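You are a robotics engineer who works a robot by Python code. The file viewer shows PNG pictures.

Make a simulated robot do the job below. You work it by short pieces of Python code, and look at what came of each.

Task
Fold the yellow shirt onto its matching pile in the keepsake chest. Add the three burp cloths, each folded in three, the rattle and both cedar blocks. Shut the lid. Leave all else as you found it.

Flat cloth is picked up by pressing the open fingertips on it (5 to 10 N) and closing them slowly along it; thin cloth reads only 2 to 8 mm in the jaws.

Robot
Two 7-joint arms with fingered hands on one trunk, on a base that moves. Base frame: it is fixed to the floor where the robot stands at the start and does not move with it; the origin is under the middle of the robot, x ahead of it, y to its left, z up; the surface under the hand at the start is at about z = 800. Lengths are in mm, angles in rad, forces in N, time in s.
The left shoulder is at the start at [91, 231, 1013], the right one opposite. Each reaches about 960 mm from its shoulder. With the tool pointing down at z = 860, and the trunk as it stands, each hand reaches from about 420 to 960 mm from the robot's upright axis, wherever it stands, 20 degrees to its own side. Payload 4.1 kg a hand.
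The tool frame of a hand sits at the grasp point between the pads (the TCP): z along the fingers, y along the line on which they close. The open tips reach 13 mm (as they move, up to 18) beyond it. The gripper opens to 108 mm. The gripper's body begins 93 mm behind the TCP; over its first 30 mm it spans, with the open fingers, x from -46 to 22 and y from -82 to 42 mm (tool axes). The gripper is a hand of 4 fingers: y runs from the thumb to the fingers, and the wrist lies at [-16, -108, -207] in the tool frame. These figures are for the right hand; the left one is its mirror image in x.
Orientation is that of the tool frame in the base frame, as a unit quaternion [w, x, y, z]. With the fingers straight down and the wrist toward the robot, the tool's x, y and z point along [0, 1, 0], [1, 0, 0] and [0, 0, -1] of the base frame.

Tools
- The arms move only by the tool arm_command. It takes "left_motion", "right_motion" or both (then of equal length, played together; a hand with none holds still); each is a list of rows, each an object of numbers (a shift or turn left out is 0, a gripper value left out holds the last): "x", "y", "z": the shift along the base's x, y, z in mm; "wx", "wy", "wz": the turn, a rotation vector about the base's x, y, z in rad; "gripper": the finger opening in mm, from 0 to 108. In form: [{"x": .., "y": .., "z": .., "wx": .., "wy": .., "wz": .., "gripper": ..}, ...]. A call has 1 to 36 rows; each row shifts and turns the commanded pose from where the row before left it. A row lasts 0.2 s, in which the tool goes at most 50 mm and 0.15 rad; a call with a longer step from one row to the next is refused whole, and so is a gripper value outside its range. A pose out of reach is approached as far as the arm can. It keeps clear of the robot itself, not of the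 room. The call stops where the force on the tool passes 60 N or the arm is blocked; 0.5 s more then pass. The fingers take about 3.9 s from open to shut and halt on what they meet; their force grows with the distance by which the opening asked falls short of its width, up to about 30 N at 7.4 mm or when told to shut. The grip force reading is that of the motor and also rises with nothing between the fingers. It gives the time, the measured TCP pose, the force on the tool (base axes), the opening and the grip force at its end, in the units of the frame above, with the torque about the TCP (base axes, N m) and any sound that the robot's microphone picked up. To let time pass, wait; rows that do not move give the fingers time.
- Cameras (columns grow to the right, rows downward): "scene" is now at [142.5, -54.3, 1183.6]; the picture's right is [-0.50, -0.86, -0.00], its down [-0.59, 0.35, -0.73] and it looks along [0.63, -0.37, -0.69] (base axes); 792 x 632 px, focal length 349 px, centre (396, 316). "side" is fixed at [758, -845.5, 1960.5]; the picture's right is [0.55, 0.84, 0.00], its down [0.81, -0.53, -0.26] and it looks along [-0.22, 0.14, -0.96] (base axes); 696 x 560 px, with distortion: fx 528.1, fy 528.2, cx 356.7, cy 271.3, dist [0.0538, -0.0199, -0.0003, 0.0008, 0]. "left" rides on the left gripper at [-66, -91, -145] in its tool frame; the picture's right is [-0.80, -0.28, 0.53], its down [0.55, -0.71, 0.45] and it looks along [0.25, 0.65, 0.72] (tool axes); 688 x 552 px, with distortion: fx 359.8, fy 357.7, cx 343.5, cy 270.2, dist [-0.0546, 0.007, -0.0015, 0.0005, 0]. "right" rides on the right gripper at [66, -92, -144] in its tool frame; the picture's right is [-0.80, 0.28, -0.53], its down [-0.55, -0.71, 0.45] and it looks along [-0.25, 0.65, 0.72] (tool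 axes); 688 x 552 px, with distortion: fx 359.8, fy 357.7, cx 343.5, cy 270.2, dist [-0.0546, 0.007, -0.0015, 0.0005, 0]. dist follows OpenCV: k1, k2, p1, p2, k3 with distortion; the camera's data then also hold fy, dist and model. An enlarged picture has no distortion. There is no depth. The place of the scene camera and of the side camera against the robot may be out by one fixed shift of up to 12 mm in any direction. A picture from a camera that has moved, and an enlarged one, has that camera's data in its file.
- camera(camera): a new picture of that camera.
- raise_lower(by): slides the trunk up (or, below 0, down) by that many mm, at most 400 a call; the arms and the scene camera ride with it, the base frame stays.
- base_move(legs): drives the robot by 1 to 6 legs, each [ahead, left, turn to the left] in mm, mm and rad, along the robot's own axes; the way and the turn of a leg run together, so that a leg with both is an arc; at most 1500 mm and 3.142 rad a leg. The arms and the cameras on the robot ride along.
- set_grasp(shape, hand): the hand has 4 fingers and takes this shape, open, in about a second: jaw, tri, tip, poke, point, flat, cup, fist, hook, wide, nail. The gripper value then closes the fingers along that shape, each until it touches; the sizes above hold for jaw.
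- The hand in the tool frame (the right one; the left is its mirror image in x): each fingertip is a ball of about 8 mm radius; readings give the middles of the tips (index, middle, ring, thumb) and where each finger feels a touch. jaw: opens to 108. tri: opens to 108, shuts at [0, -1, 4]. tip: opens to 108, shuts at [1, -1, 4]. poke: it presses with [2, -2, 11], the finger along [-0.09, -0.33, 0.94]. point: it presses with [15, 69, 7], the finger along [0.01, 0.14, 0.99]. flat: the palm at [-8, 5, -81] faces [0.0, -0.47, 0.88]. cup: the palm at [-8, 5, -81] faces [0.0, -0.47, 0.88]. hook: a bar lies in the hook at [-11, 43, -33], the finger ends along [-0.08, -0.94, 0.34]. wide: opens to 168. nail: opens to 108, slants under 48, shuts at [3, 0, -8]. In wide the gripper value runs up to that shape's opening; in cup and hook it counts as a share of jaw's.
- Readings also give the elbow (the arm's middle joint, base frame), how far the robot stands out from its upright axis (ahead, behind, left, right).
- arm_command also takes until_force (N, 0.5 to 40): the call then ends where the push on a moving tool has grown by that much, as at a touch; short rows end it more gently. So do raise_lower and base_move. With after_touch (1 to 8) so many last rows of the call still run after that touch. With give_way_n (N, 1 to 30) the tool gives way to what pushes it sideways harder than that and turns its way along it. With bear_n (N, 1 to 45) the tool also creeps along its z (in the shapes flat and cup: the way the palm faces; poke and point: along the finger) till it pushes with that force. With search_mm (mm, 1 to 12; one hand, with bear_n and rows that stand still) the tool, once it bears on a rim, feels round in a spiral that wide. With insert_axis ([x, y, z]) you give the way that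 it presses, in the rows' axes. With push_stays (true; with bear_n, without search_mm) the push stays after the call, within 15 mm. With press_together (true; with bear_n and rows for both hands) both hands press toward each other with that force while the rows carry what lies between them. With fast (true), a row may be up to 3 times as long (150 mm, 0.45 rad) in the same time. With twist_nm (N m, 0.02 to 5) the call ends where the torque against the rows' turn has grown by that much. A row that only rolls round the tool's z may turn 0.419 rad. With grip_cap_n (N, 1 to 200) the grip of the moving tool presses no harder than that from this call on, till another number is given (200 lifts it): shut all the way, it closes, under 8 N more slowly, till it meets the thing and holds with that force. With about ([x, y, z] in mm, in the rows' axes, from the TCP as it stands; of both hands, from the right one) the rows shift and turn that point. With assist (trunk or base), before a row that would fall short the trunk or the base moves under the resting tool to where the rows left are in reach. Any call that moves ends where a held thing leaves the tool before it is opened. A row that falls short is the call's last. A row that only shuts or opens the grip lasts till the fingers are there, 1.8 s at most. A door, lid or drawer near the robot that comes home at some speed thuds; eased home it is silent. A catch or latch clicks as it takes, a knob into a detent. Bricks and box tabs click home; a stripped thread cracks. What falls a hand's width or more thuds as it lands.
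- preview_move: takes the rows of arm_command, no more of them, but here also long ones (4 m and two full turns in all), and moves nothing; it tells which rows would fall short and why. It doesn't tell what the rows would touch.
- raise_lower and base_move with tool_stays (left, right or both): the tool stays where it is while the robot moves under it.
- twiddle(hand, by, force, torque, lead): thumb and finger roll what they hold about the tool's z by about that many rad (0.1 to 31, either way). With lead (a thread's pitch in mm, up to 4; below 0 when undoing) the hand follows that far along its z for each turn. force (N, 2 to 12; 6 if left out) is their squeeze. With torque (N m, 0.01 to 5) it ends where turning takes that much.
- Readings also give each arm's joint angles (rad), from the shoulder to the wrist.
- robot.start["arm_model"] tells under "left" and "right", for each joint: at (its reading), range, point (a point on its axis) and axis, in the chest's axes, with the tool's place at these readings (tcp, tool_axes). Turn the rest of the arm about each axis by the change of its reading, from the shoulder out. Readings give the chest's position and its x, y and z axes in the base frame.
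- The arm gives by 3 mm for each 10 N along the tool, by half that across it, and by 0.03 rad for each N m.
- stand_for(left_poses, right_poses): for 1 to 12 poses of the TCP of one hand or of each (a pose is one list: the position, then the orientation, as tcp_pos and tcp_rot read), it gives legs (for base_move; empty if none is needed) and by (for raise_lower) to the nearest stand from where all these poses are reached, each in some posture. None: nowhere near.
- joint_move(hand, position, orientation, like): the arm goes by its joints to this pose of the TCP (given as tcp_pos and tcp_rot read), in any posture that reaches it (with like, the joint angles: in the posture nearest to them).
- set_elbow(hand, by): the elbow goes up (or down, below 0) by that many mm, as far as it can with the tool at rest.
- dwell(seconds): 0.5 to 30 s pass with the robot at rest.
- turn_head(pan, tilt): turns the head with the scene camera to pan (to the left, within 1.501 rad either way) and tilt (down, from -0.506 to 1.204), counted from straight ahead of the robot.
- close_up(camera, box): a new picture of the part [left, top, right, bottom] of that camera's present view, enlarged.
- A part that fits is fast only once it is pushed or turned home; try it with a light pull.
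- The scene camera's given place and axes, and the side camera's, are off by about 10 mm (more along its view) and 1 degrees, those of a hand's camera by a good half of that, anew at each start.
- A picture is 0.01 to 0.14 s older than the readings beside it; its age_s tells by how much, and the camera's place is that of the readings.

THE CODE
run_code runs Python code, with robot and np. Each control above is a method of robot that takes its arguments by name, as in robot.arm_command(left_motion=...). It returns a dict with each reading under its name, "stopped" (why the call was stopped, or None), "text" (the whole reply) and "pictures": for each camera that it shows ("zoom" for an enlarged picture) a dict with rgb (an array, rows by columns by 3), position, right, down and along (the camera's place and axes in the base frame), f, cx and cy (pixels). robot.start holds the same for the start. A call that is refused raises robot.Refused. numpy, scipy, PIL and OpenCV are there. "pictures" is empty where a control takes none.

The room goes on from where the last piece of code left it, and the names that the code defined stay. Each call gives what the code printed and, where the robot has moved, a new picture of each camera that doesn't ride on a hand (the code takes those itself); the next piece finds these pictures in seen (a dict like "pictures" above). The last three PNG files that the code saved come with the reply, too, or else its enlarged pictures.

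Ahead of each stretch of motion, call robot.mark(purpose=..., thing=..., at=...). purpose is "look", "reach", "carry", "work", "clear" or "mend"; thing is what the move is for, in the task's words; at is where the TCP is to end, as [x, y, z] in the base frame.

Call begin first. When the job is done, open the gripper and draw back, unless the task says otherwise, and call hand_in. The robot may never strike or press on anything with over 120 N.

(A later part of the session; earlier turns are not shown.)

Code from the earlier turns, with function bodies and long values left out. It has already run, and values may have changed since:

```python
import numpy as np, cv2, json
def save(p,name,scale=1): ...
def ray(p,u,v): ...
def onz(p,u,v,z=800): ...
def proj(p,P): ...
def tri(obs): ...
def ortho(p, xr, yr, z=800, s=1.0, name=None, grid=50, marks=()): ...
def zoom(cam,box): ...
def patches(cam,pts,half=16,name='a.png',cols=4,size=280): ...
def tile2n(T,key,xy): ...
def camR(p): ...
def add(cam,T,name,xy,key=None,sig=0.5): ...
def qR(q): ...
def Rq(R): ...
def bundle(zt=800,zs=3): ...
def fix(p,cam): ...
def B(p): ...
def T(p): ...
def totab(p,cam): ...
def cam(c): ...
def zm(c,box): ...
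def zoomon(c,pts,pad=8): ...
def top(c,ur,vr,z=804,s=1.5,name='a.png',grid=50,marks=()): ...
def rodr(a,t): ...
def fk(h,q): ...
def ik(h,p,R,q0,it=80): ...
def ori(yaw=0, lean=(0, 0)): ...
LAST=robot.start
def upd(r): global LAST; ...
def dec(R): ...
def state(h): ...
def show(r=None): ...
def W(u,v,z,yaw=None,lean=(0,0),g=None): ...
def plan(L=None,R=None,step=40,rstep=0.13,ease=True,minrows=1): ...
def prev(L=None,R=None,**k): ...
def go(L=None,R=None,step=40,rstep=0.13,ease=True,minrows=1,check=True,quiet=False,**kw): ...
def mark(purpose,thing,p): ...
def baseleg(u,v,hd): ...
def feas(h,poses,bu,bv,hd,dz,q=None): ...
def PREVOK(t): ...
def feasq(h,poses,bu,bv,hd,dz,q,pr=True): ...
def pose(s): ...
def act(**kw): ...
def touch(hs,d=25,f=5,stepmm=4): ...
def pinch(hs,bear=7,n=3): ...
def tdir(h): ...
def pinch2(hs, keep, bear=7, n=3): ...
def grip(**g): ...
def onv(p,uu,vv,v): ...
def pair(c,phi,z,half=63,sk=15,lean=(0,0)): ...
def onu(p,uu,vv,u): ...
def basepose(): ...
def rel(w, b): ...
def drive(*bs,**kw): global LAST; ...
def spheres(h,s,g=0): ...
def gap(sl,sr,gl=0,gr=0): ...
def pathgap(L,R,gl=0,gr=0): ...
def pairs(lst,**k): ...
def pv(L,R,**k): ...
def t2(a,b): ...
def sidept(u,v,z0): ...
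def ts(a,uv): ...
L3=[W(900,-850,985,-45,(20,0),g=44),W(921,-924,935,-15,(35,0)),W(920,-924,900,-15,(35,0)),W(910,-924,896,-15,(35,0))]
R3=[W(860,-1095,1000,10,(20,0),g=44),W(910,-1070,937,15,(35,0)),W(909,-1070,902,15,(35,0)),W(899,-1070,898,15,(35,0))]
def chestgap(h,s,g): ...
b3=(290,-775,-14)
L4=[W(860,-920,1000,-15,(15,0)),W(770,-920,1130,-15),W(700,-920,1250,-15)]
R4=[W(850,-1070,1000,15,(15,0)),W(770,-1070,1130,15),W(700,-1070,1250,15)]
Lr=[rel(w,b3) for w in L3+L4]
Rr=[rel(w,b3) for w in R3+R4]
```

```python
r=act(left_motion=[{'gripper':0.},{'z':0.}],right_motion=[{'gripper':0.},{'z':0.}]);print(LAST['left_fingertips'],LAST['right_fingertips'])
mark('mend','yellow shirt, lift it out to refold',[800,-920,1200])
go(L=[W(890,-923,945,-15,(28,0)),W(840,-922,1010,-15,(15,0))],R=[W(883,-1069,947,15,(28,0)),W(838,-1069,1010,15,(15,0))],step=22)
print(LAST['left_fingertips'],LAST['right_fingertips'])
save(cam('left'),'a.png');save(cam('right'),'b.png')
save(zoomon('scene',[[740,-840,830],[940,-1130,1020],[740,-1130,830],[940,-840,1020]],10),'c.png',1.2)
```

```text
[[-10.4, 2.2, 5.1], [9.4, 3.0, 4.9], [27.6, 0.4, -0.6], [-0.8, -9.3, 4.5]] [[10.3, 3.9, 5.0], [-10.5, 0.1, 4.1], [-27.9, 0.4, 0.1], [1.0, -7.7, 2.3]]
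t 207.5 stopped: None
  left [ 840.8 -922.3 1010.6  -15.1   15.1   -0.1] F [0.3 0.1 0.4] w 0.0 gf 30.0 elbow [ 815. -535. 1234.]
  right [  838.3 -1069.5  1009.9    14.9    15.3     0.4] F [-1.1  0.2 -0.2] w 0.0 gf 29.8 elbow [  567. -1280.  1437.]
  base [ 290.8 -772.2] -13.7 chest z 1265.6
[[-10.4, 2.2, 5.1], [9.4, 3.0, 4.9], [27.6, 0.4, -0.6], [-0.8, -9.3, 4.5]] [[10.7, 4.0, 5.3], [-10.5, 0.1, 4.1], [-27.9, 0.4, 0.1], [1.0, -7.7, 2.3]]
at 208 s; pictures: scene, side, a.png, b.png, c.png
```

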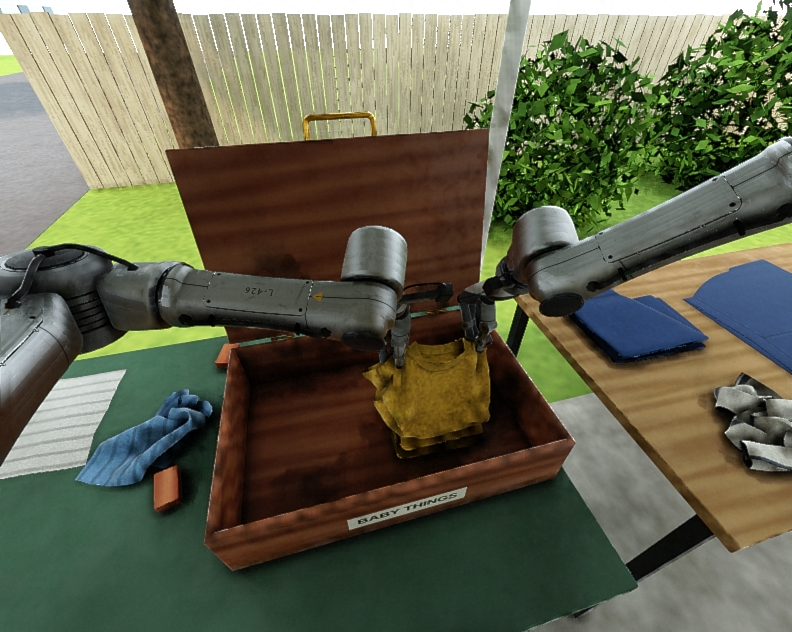

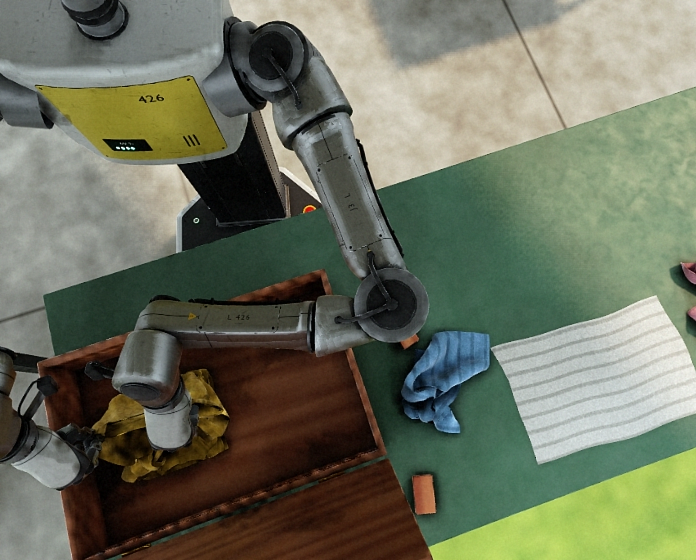

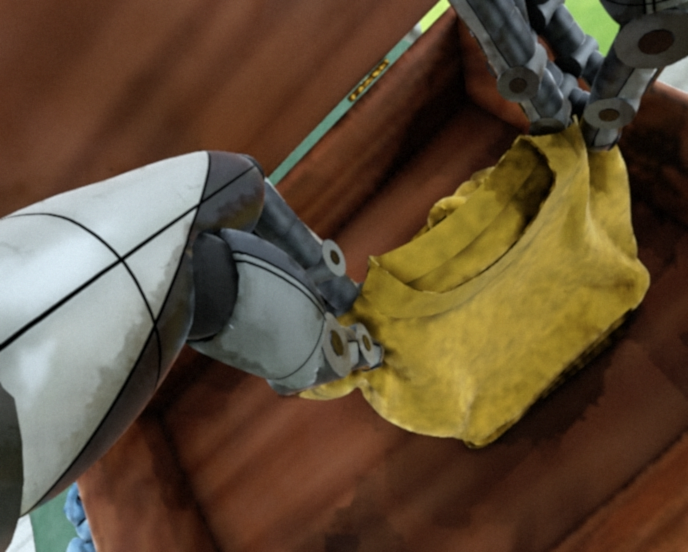

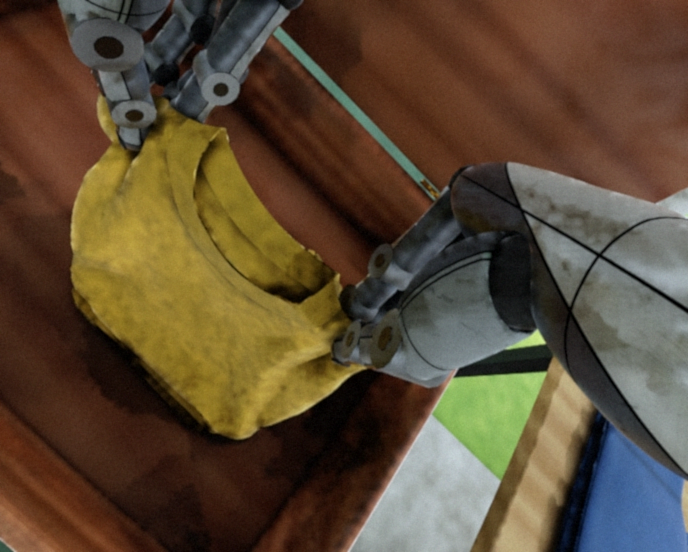

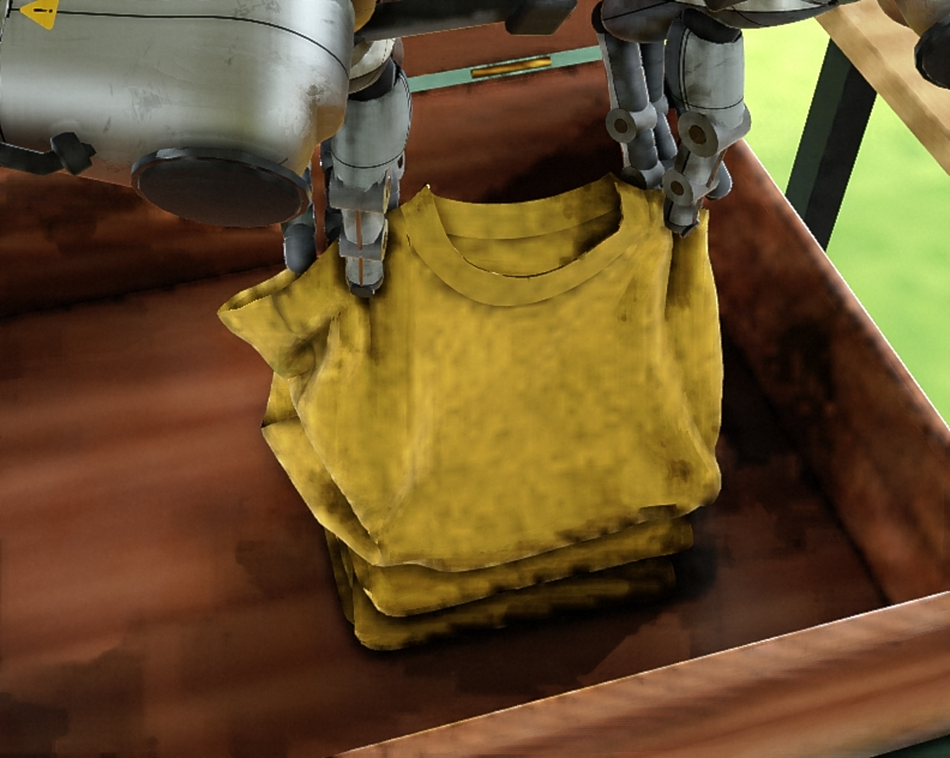

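```python
L4=[W(815,-922,1120,-15,(5,0)),W(835,-922,1215,-15,(0,0))];R4=[W(815,-1069,1120,15,(5,0)),W(835,-1069,1215,15,(0,0))]
print(pv(L4,R4,step=30))
go(L=L4,R=R4,step=30,quiet=True)
upd(robot.raise_lower(by=145));show()
print(LAST['left_joint angles'],LAST['right_joint angles'])
save(cam('left'),'a.png');save(cam('right'),'b.png')
save(zoomon('scene',[[780,-820,900],[880,-1170,1370],[780,-1170,900],[880,-820,1370]],10),'c.png',1.2)
```

```text
(8, 'every row is in reach')
t 217.5 stopped: None
  left [ 834.6 -921.9 1358.1  -15.    -0.2   -0.1] F [-1.1 -0.9  0.7] w 0.0 gf 30.0 elbow [ 812. -548. 1511.]
  right [  836.1 -1069.3  1359.3    15.1    -0.2    -0. ] F [-2.3 -0.2 -0.8] w 0.0 gf 30.3 elbow [  459. -1299.  1666.]
  base [ 290.8 -772.2] -13.7 chest z 1411.0
[1.648, 0.719, -1.15, 2.194, 1.183, -1.738, 1.74] [2.243, 1.251, -2.086, 2.227, 1.436, -0.651, 0.993]
at 219 s; pictures: scene, side, a.png, b.png, c.png
```

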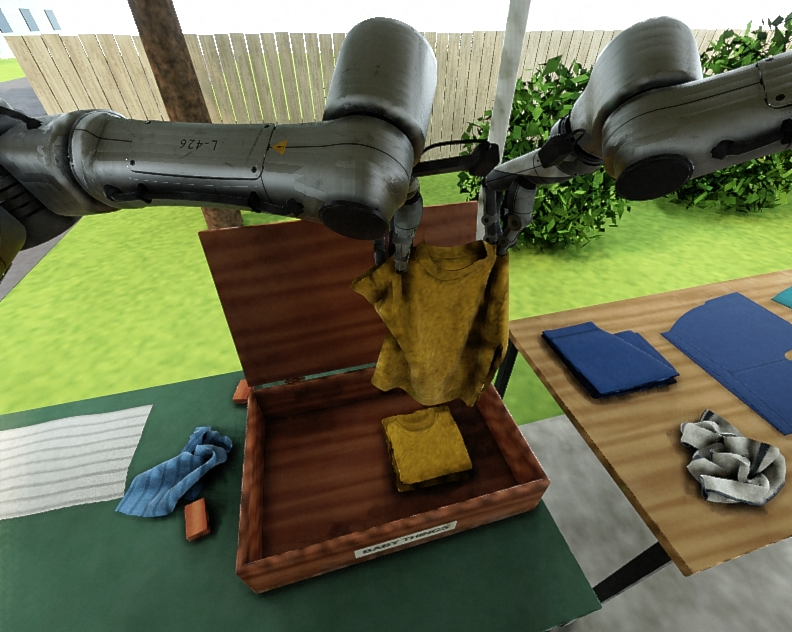

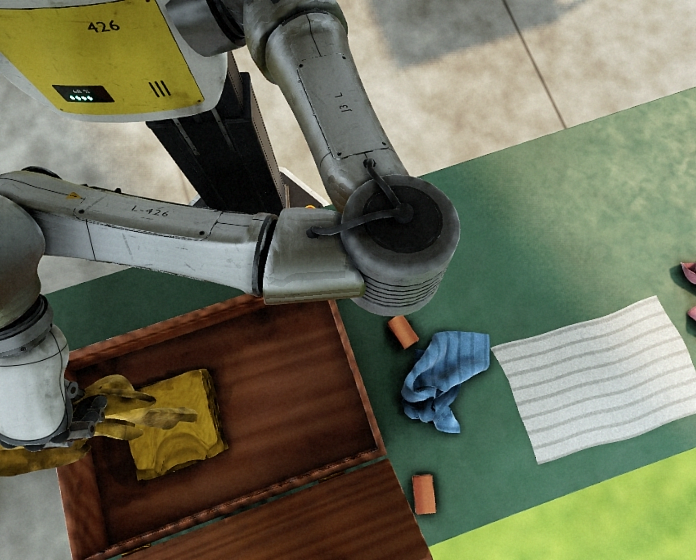

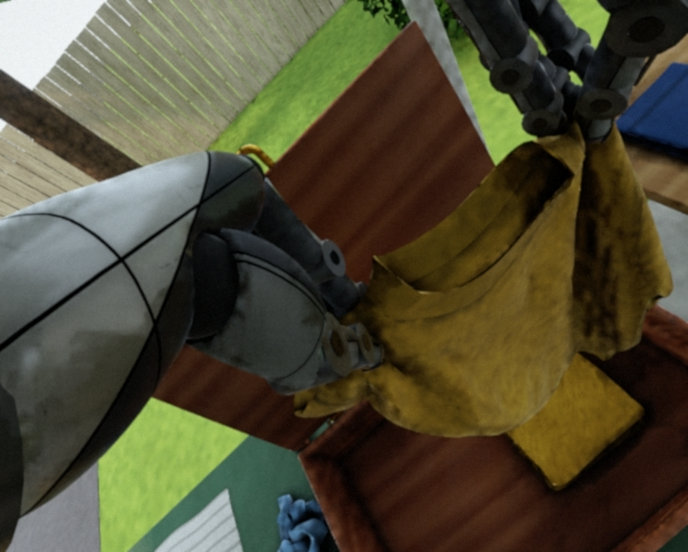

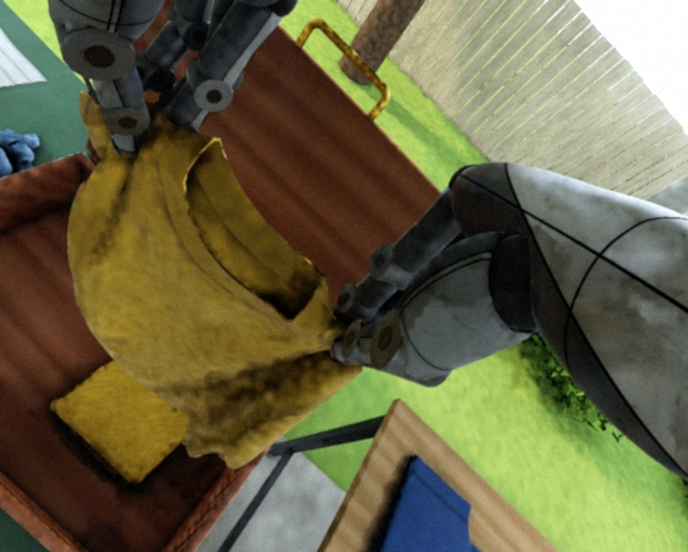

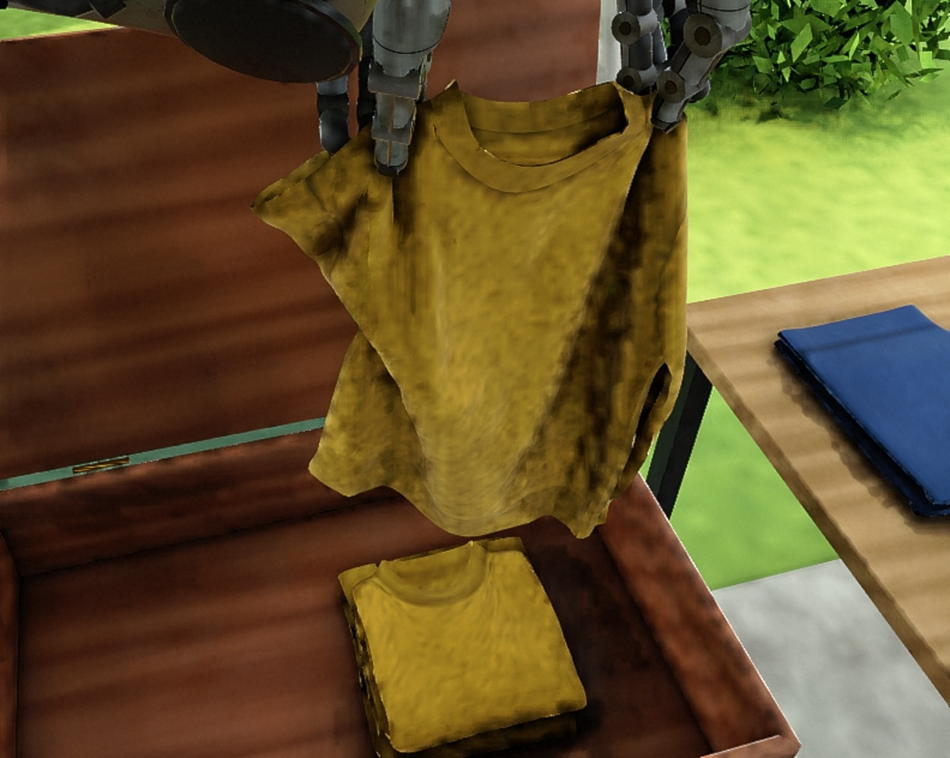

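```python
mark('mend','yellow shirt, lay it face down on the table',[520,-97,832])
drive((55,-150,0))
L4=[W(880,-77,1372,-15,(0,0))];R4=[W(880,-226,1372,15,(0,0))]
print(pv(L4,R4,step=30))
go(L=L4,R=R4,step=30)
save(cam('left'),'a.png')
save(zm('side',[430,130,696,400]),'b.png',1.2)
```

```text
t 222.9 stopped: None
  left [ 615.8 -168.3 1359.6   -1.3   -0.3   -0.2] F [ 0.5 -0.6 -0.2] w 0.0 gf 29.8 elbow [ 504.  189. 1511.]
  right [ 651.6 -310.8 1360.5   28.9   -0.5   -0.2] F [-1.  -0.8 -0.9] w 0.0 gf 30.4 elbow [ 340. -627. 1665.]
  base [  54.7 -157.5] 0.0 chest z 1411.1
(11, 'every row is in reach')
t 226.7 stopped: None
  left [ 881.6  -77.4 1371.1  -14.8    0.1    0.2] F [ 0.4 -1.6 -0.7] w 0.0 gf 30.1 elbow [ 513.  173. 1491.]
  right [ 880.9 -227.5 1369.9   15.     0.     0. ] F [-1.2 -0.1 -0.5] w 0.0 gf 29.8 elbow [ 478. -446. 1619.]
  base [  54.8 -157.6] 0.0 chest z 1411.1
at 227 s; pictures: scene, side, a.png, b.png
```

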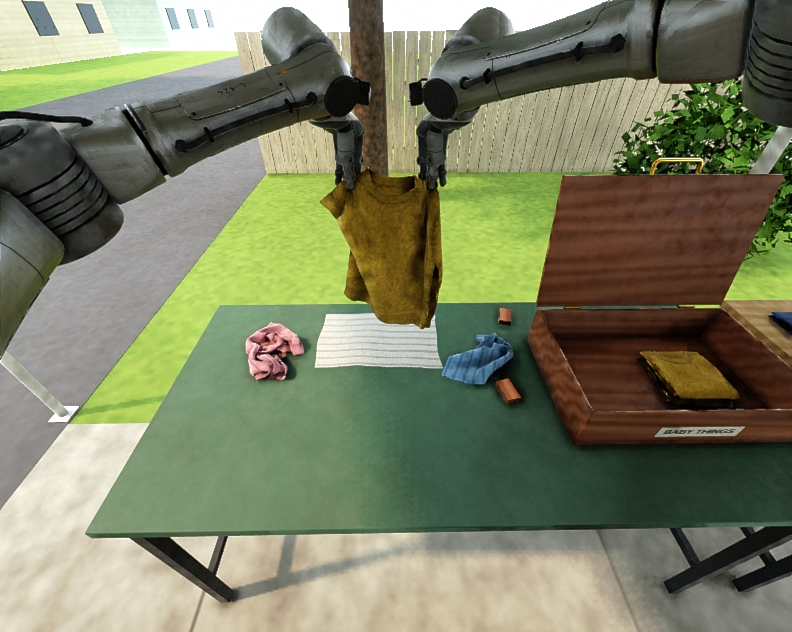

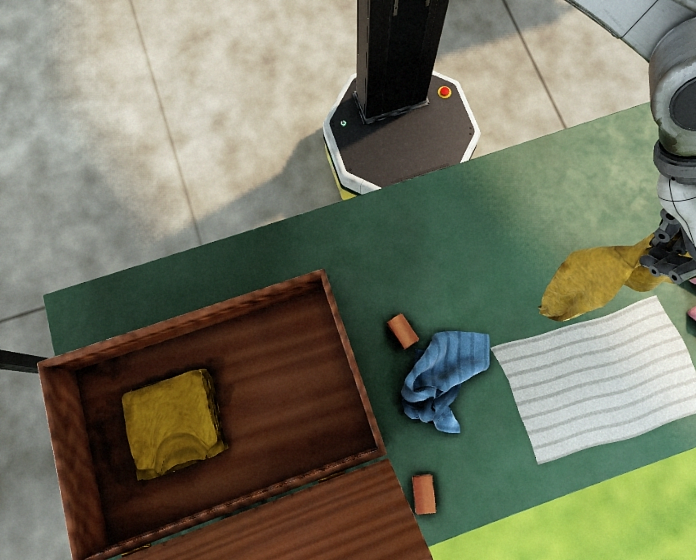

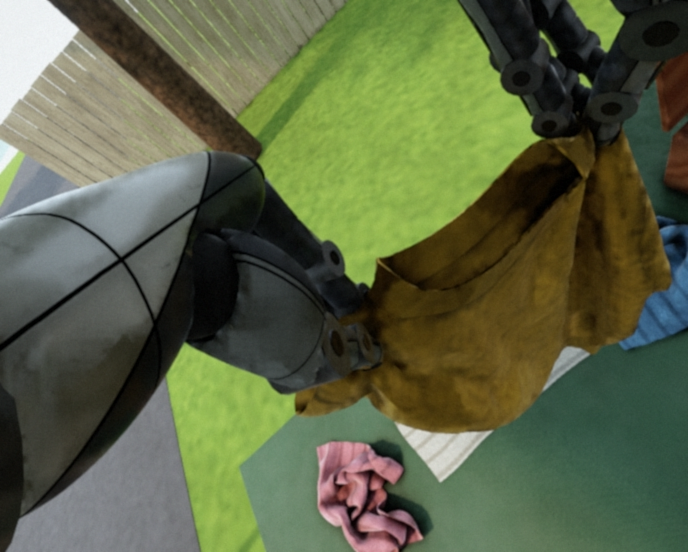

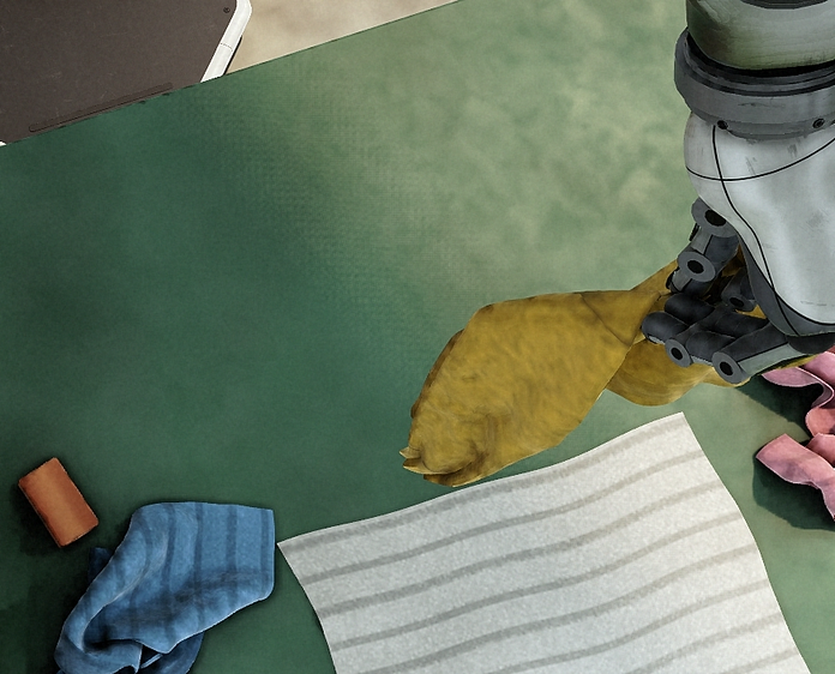

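```python
upd(robot.raise_lower(by=-185))
def sym(lst,vc=-152,half=75,yaw=15):
    return [W(u,vc+half,z,-yaw,(ln,0)) for u,z,ln in lst],[W(u,vc-half,z,yaw,(ln,0)) for u,z,ln in lst]
L4,R4=sym([(845,1145,-4),(745,1045,-12),(645,945,-22),(570,872,-32),(528,836,-38)])
print(pv(L4,R4,step=28))
go(L=L4,R=R4,step=28)
top('side',(440,950),(-400,100),808,1.8,'a.png')
save(zoomon('scene',[[480,-340,800],[930,40,800],[480,40,800],[930,-340,800]],4),'b.png',1.3)
```

```text
(19, 'every row is in reach')
t 238.2 stopped: None
  left [527.5 -76.6 835.4 -15.1 -38.   -0.4] F [ 0.3 -0.4 -1.2] w 0.0 gf 30.1 elbow [347. 295. 989.]
  right [ 527.  -225.7  835.1   14.8  -38.    -0. ] F [-1.7  2.4  0.3] w 0.0 gf 29.9 elbow [ 436. -560. 1055.]
  base [  54.8 -157.6] 0.0 chest z 1226.6
at 240 s; pictures: scene, side, a.png, b.png
```

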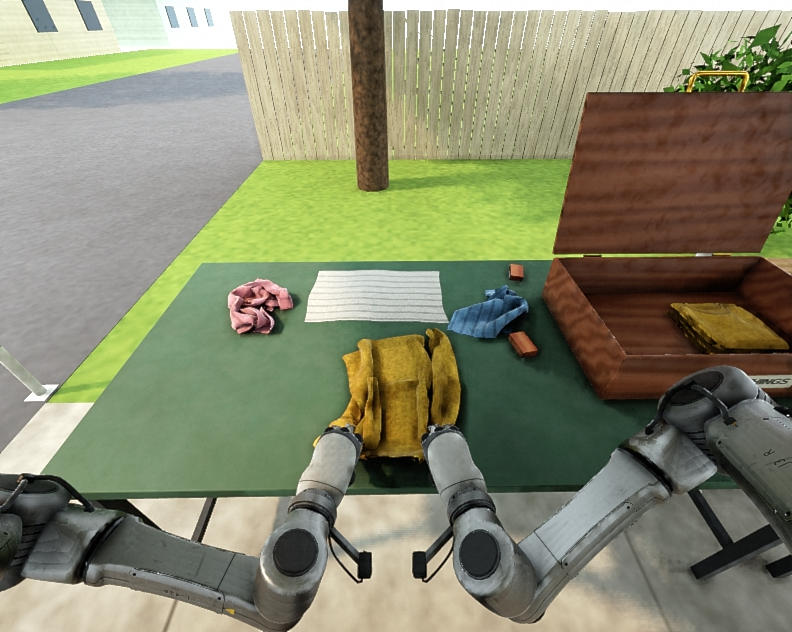

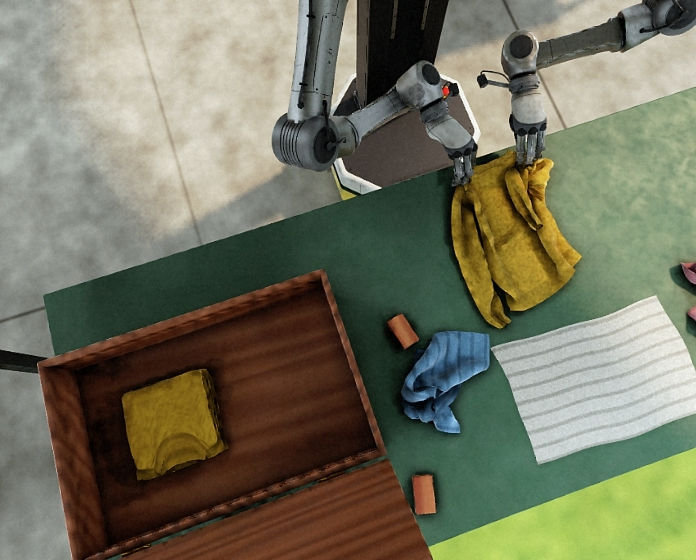

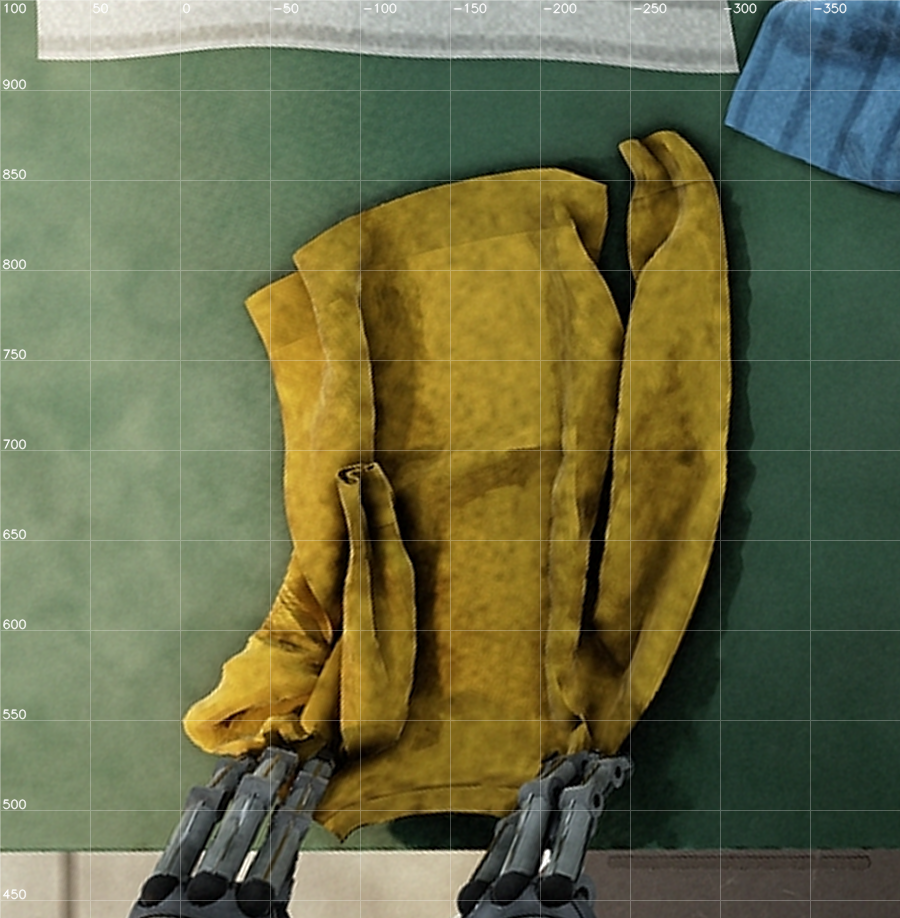

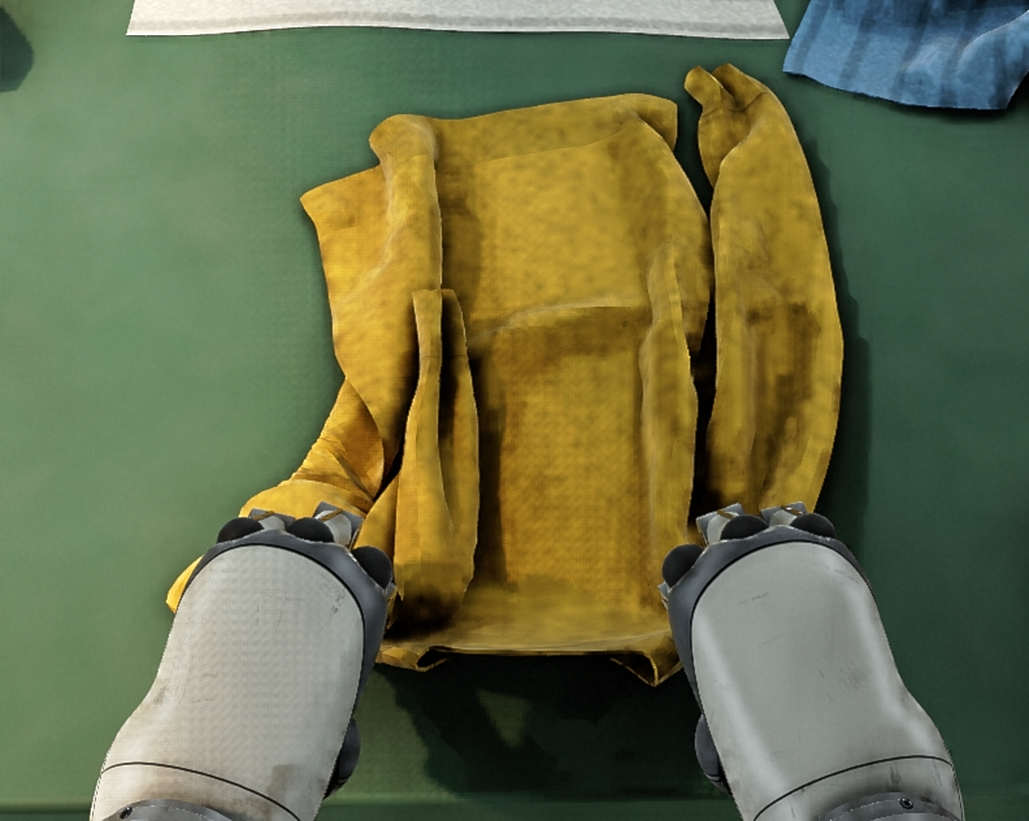

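```python
go(L=[W(524,-77,827,-15,(-42,0))],R=[W(524,-226,827,15,(-42,0))],quiet=True)
grip(left=20,right=20)
mark('mend','yellow shirt, take both cuffs',[845,-265,815])
L4=[W(503,-72,845,-15,(-42,0)),W(520,-30,925,-35,(-25,0),g=40),W(620,10,950,-70,(-5,0))];R4=[W(503,-231,845,15,(-42,0)),W(540,-290,930,35,(-22,0),g=58),W(740,-360,950,70,(0,0))]
print(pv(L4,R4,step=35))
go(L=L4,R=R4,step=35)
Zd=top('side',(440,950),(-400,100),808,1.8,'a.png')
Zs=zoomon('scene',[[480,-340,800],[930,40,800],[480,40,800],[930,-340,800]],4);save(Zs,'b.png',1.3)
save(cam('left'),'c.png',1.3)
```

```text
(14, 'every row is in reach')
t 249.9 stopped: None
  left [621.   11.1 950.  -70.1  -5.    0.1] F [ 1.1 -1.2  0.7] w 38.9 gf 0.1 elbow [ 411.  324. 1375.]
  right [ 739.8 -359.6  950.3   70.     0.2   -0. ] F [-0.9  0.7  0.8] w 56.6 gf 0.1 elbow [ 464. -563. 1371.]
  base [  54.7 -157.6] 0.0 chest z 1225.5
at 250 s; pictures: scene, side, a.png, b.png, c.png
```

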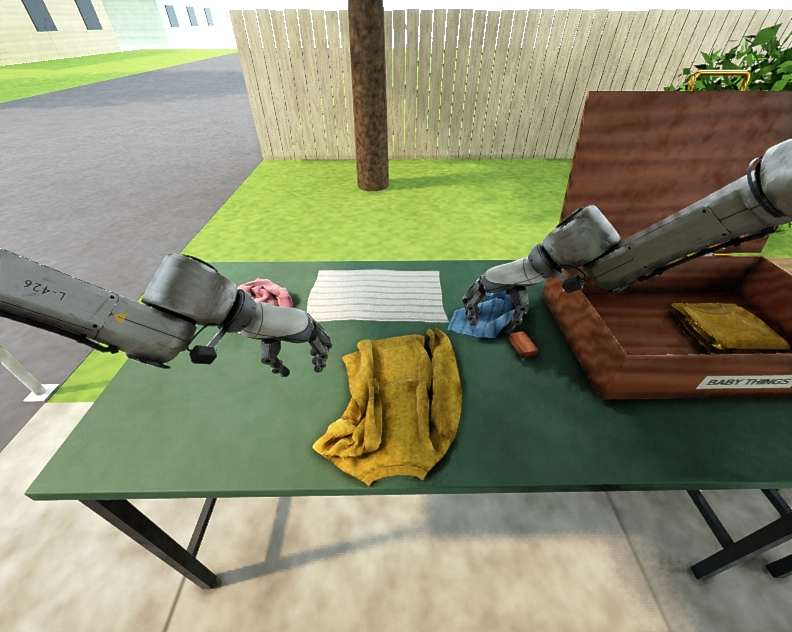

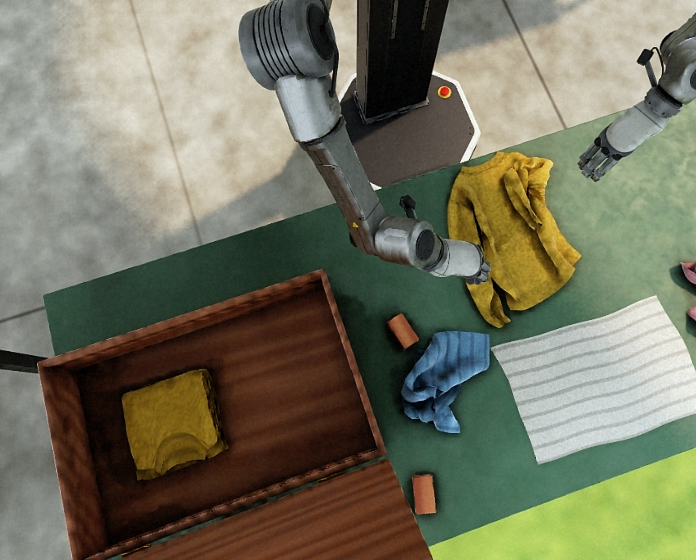

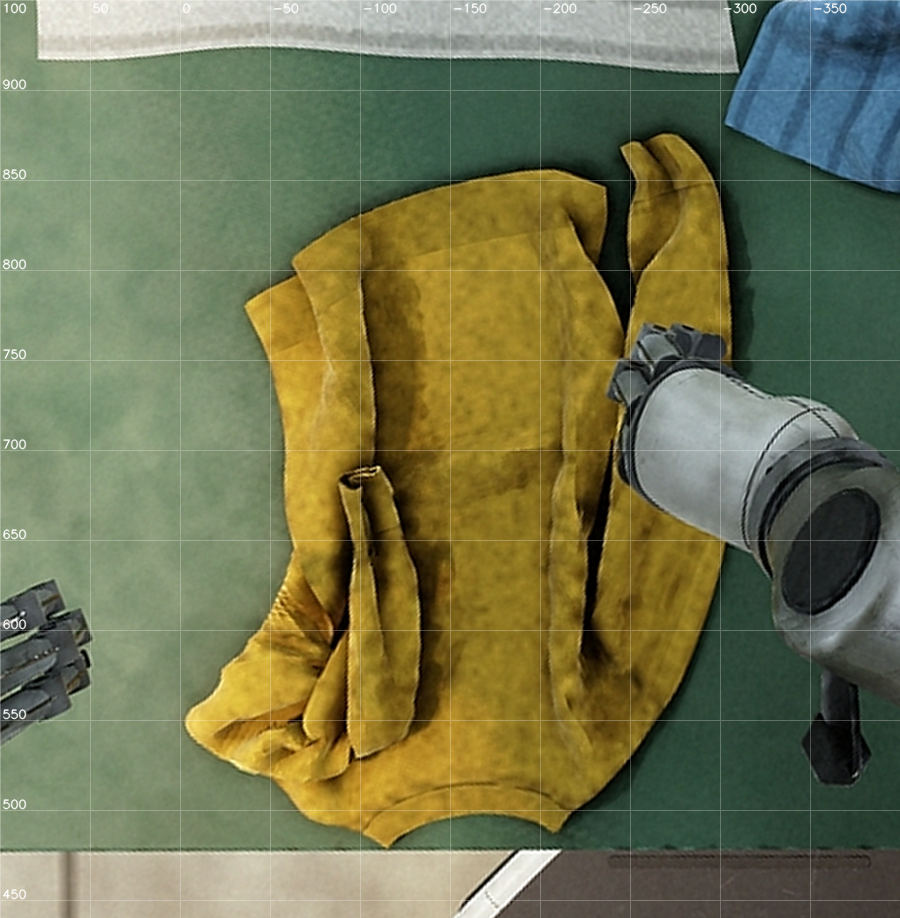

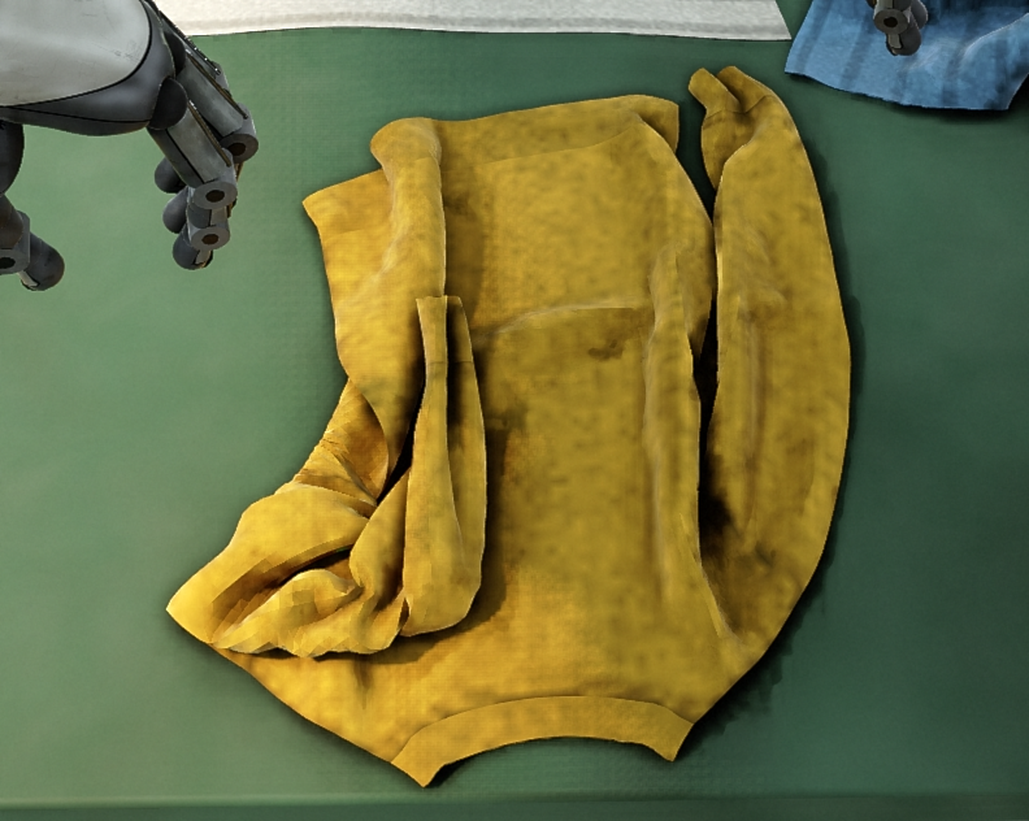

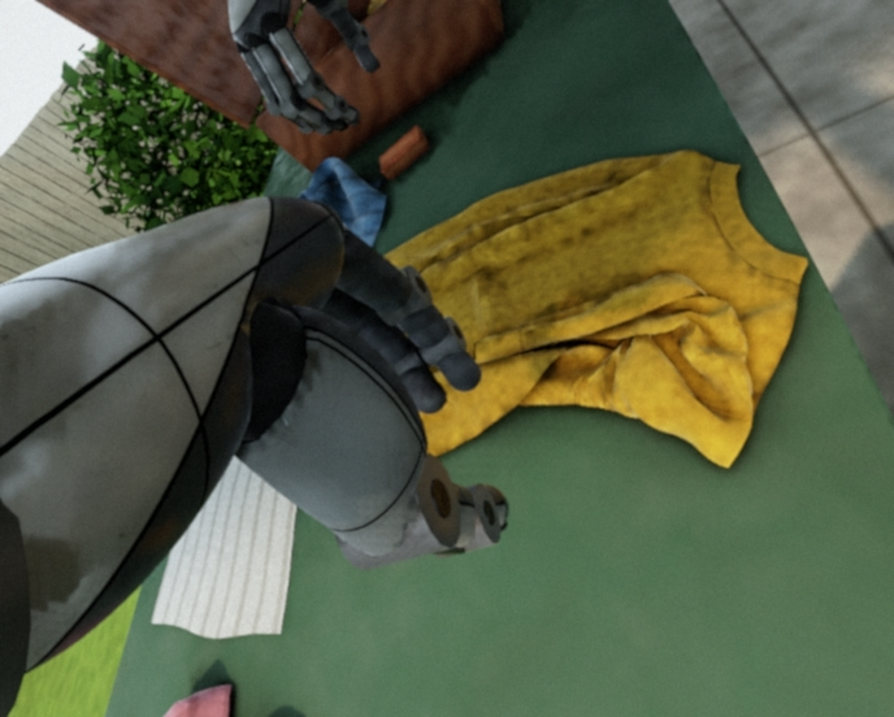

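```python
def ts(a,uv,z0=808,k=1.3): 
    X,e=tri([(Zs,a[0]/k,a[1]/k),sidept(uv[0],uv[1],z0)]);return X.round(),e
print(ts((417,298),(684,-88)),ts((460,297),(690,-111)),ts((470,362),(655,-123)),ts((423,362),(655,-92)))
print(ts((690,72),(869,-245)),ts((735,68),(875,-273)),ts((795,130),(842,-299)))
print('ridge',ts((410,118),(826,-100)),ts((375,140),(808,-64)))
save(zoomon('scene',[[620,-140,800],[720,-60,850]],6),'a.png');save(zoomon('side',[[620,-140,800],[720,-60,850],[620,-60,800],[720,-140,850]],4),'b.png')
```

```text
(array([ 691., -102.,  839.]), [0.4, 0.4]) (array([ 696., -122.,  834.]), [0.5, 0.5]) (array([ 661., -129.,  829.]), [2.6, 2.6]) (array([ 661., -105.,  832.]), [1.3, 1.3])
(array([ 870., -247.,  817.]), [1.3, 1.3]) (array([ 876., -273.,  814.]), [1.7, 1.7]) (array([ 840., -300.,  802.]), [2.6, 2.6])
ridge (array([829., -97., 819.]), [7.6, 7.6]) (array([810., -73., 826.]), [0.2, 0.2])
at 250 s; pictures: a.png, b.png
```

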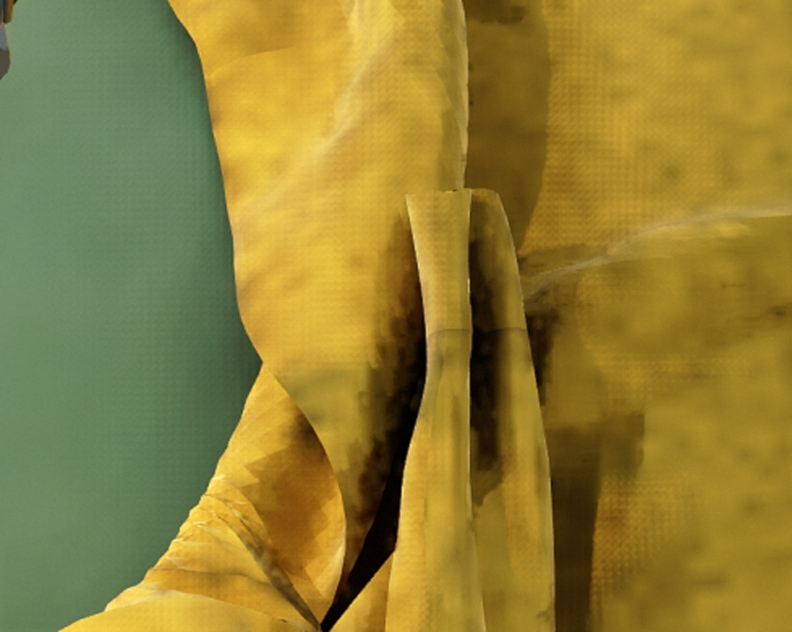

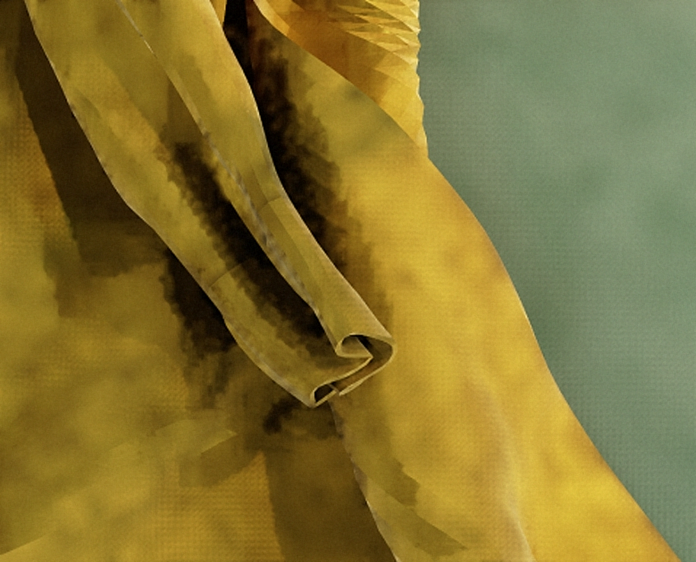

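```python
L4=[W(662,-100,885,-88,(0,-6),g=36),W(668,-116,838,-90,(0,-8))];R4=[W(845,-280,885,70,(0,-1),g=36),W(852,-272,828,70,(0,-1))]
print(pathgap(L4,R4,40,40),pv(L4,R4))
go(L=L4,R=R4,step=25,quiet=True)
touch(['right'],20)
pinch2(['right'],{'right':0.0},bear=7,n=2)
grip(left=0);show();print(LAST['left_fingertips'])
save(zm('left',[208,200,508,440]),'a.png');save(zm('right',[180,200,480,440]),'b.png')
```

```text
[(160, 10, 2), (151, 10, 2)] (7, 'every row is in reach')
t 254.6 stopped: stopped in row 5 (right hand): the force on the tool changed by as much as was asked; the commanded pose now lies on the row's line, as far along as the tool got
  left [ 667.8 -116.1  838.3  -89.8   -0.1   -7.9] F [-0.3  0.2 -0.4] w 35.8 gf 0.0 elbow [ 521.  105. 1330.]
  right [ 856.8 -273.1  814.6   69.6   -0.    -0.9] F [-1.9  0.   2.1] w 35.8 gf 0.1 elbow [ 508. -427. 1122.]
  base [  54.7 -157.6] 0.0 chest z 1225.8
t 258.9 stopped: None
  left [ 667.9 -116.1  838.3  -89.8   -0.1   -7.9] F [-0.1  0.2 -0.1] w 35.8 gf 0.1 elbow [ 521.  105. 1329.]
  right [ 856.4 -272.8  814.4   69.6   -0.    -0.9] F [-2.   0.4  4.9] w 0.0 gf 29.6 elbow [ 508. -428. 1122.]
  base [  54.8 -157.6] 0.0 chest z 1225.8
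right [[10.1, 3.0, 4.9], [-7.7, 3.9, 5.2], [-28.3, 0.4, -0.1], [1.8, -10.3, 4.0]] None
t 261.4 stopped: None
  left [ 667.8 -116.   838.5  -89.9   -0.2   -7.9] F [-0.   0.1 -0.1] w 0.0 gf 29.9 elbow [ 521.  105. 1330.]
  right [ 856.3 -272.7  814.5   69.6   -0.    -0.9] F [-1.8  0.5  4.7] w 0.0 gf 30.1 elbow [ 508. -428. 1122.]
  base [  54.7 -157.6] 0.0 chest z 1225.8
[[-9.6, 1.4, 3.2], [6.5, 2.5, 4.8], [26.4, 1.4, 0.0], [-1.2, -11.1, 3.7]]
at 262 s; pictures: scene, side, a.png, b.png
```

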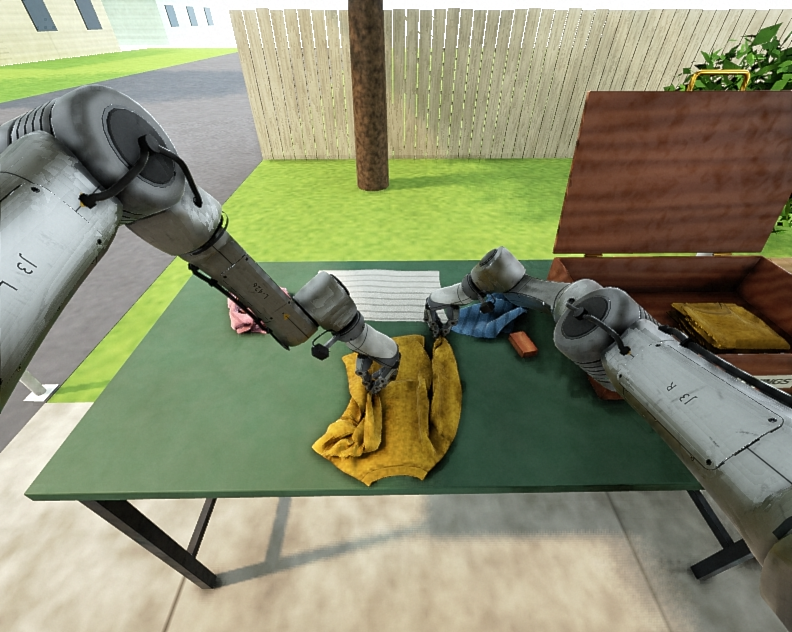

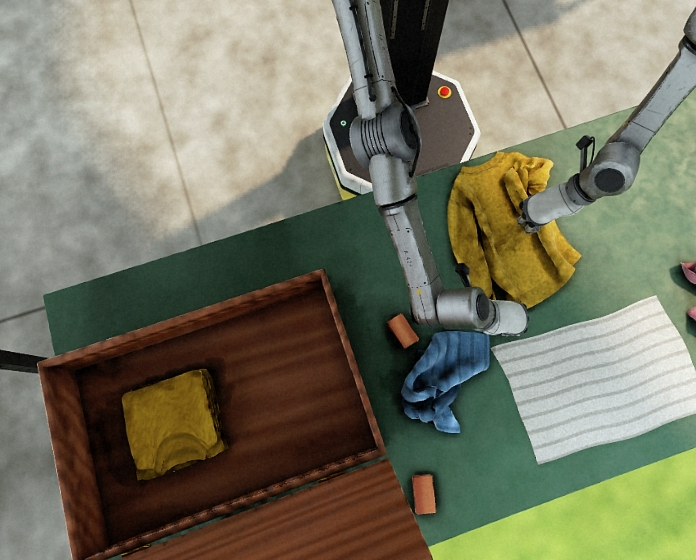

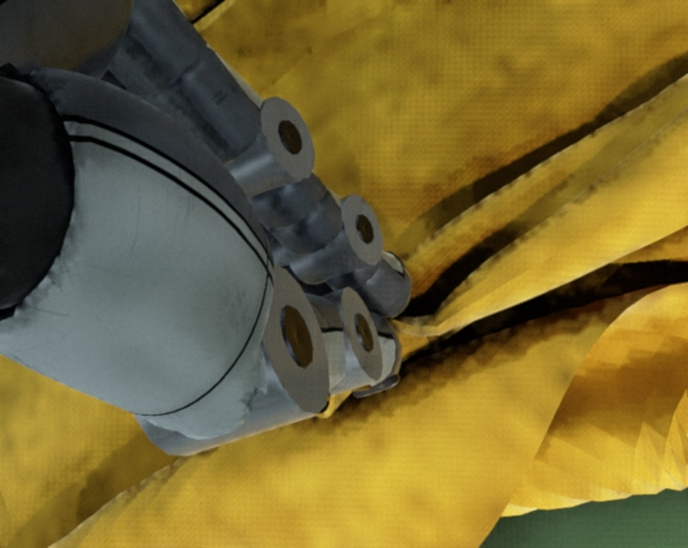

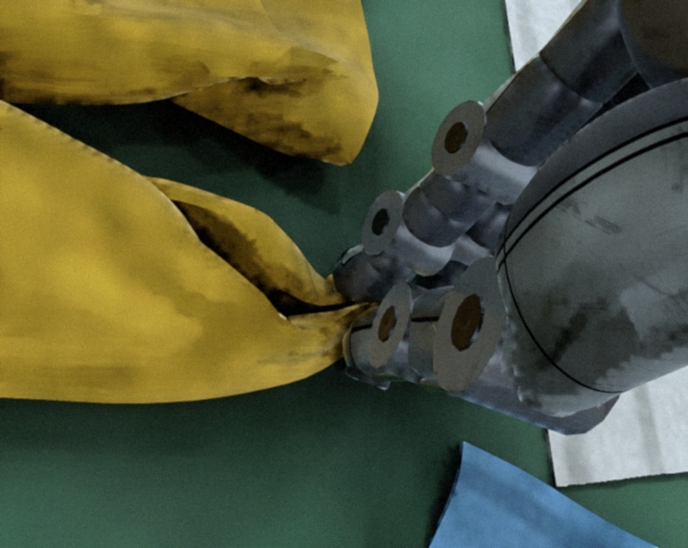

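```python
mark('mend','yellow shirt, spread it by the cuffs',[742,175,845])
L4=[W(664,-95,885,-84,(0,-4)),W(680,20,905,-66),W(715,115,880,-50),W(738,165,850,-40)];R4=[W(843,-295,850,64),W(815,-375,868,48),W(775,-450,872,30),W(738,-490,866,18)]
print(pv(L4,R4,step=25))
go(L=L4,R=R4,step=25)
Zd=top('side',(440,950),(-560,260),808,1.4,'a.png')
Zs=zoomon('scene',[[480,-480,800],[930,180,800],[480,180,800],[930,-480,800]],4);save(Zs,'b.png',1.4)
save(cam('left'),'c.png',1.3)
```

```text
(15, 'every row is in reach')
t 266.6 stopped: None
  left [737.7 164.5 850.5 -40.1  -0.2  -0.1] F [-0.2 -0.6  1.5] w 0.0 gf 30.1 elbow [ 425.  339. 1291.]
  right [ 733.2 -490.   864.5   18.2   -0.     0.4] F [-0.2  1.3 -0.6] w 0.0 gf 29.9 elbow [ 421. -646. 1314.]
  base [  54.7 -157.6] 0.0 chest z 1226.6
at 269 s; pictures: scene, side, a.png, b.png, c.png
```

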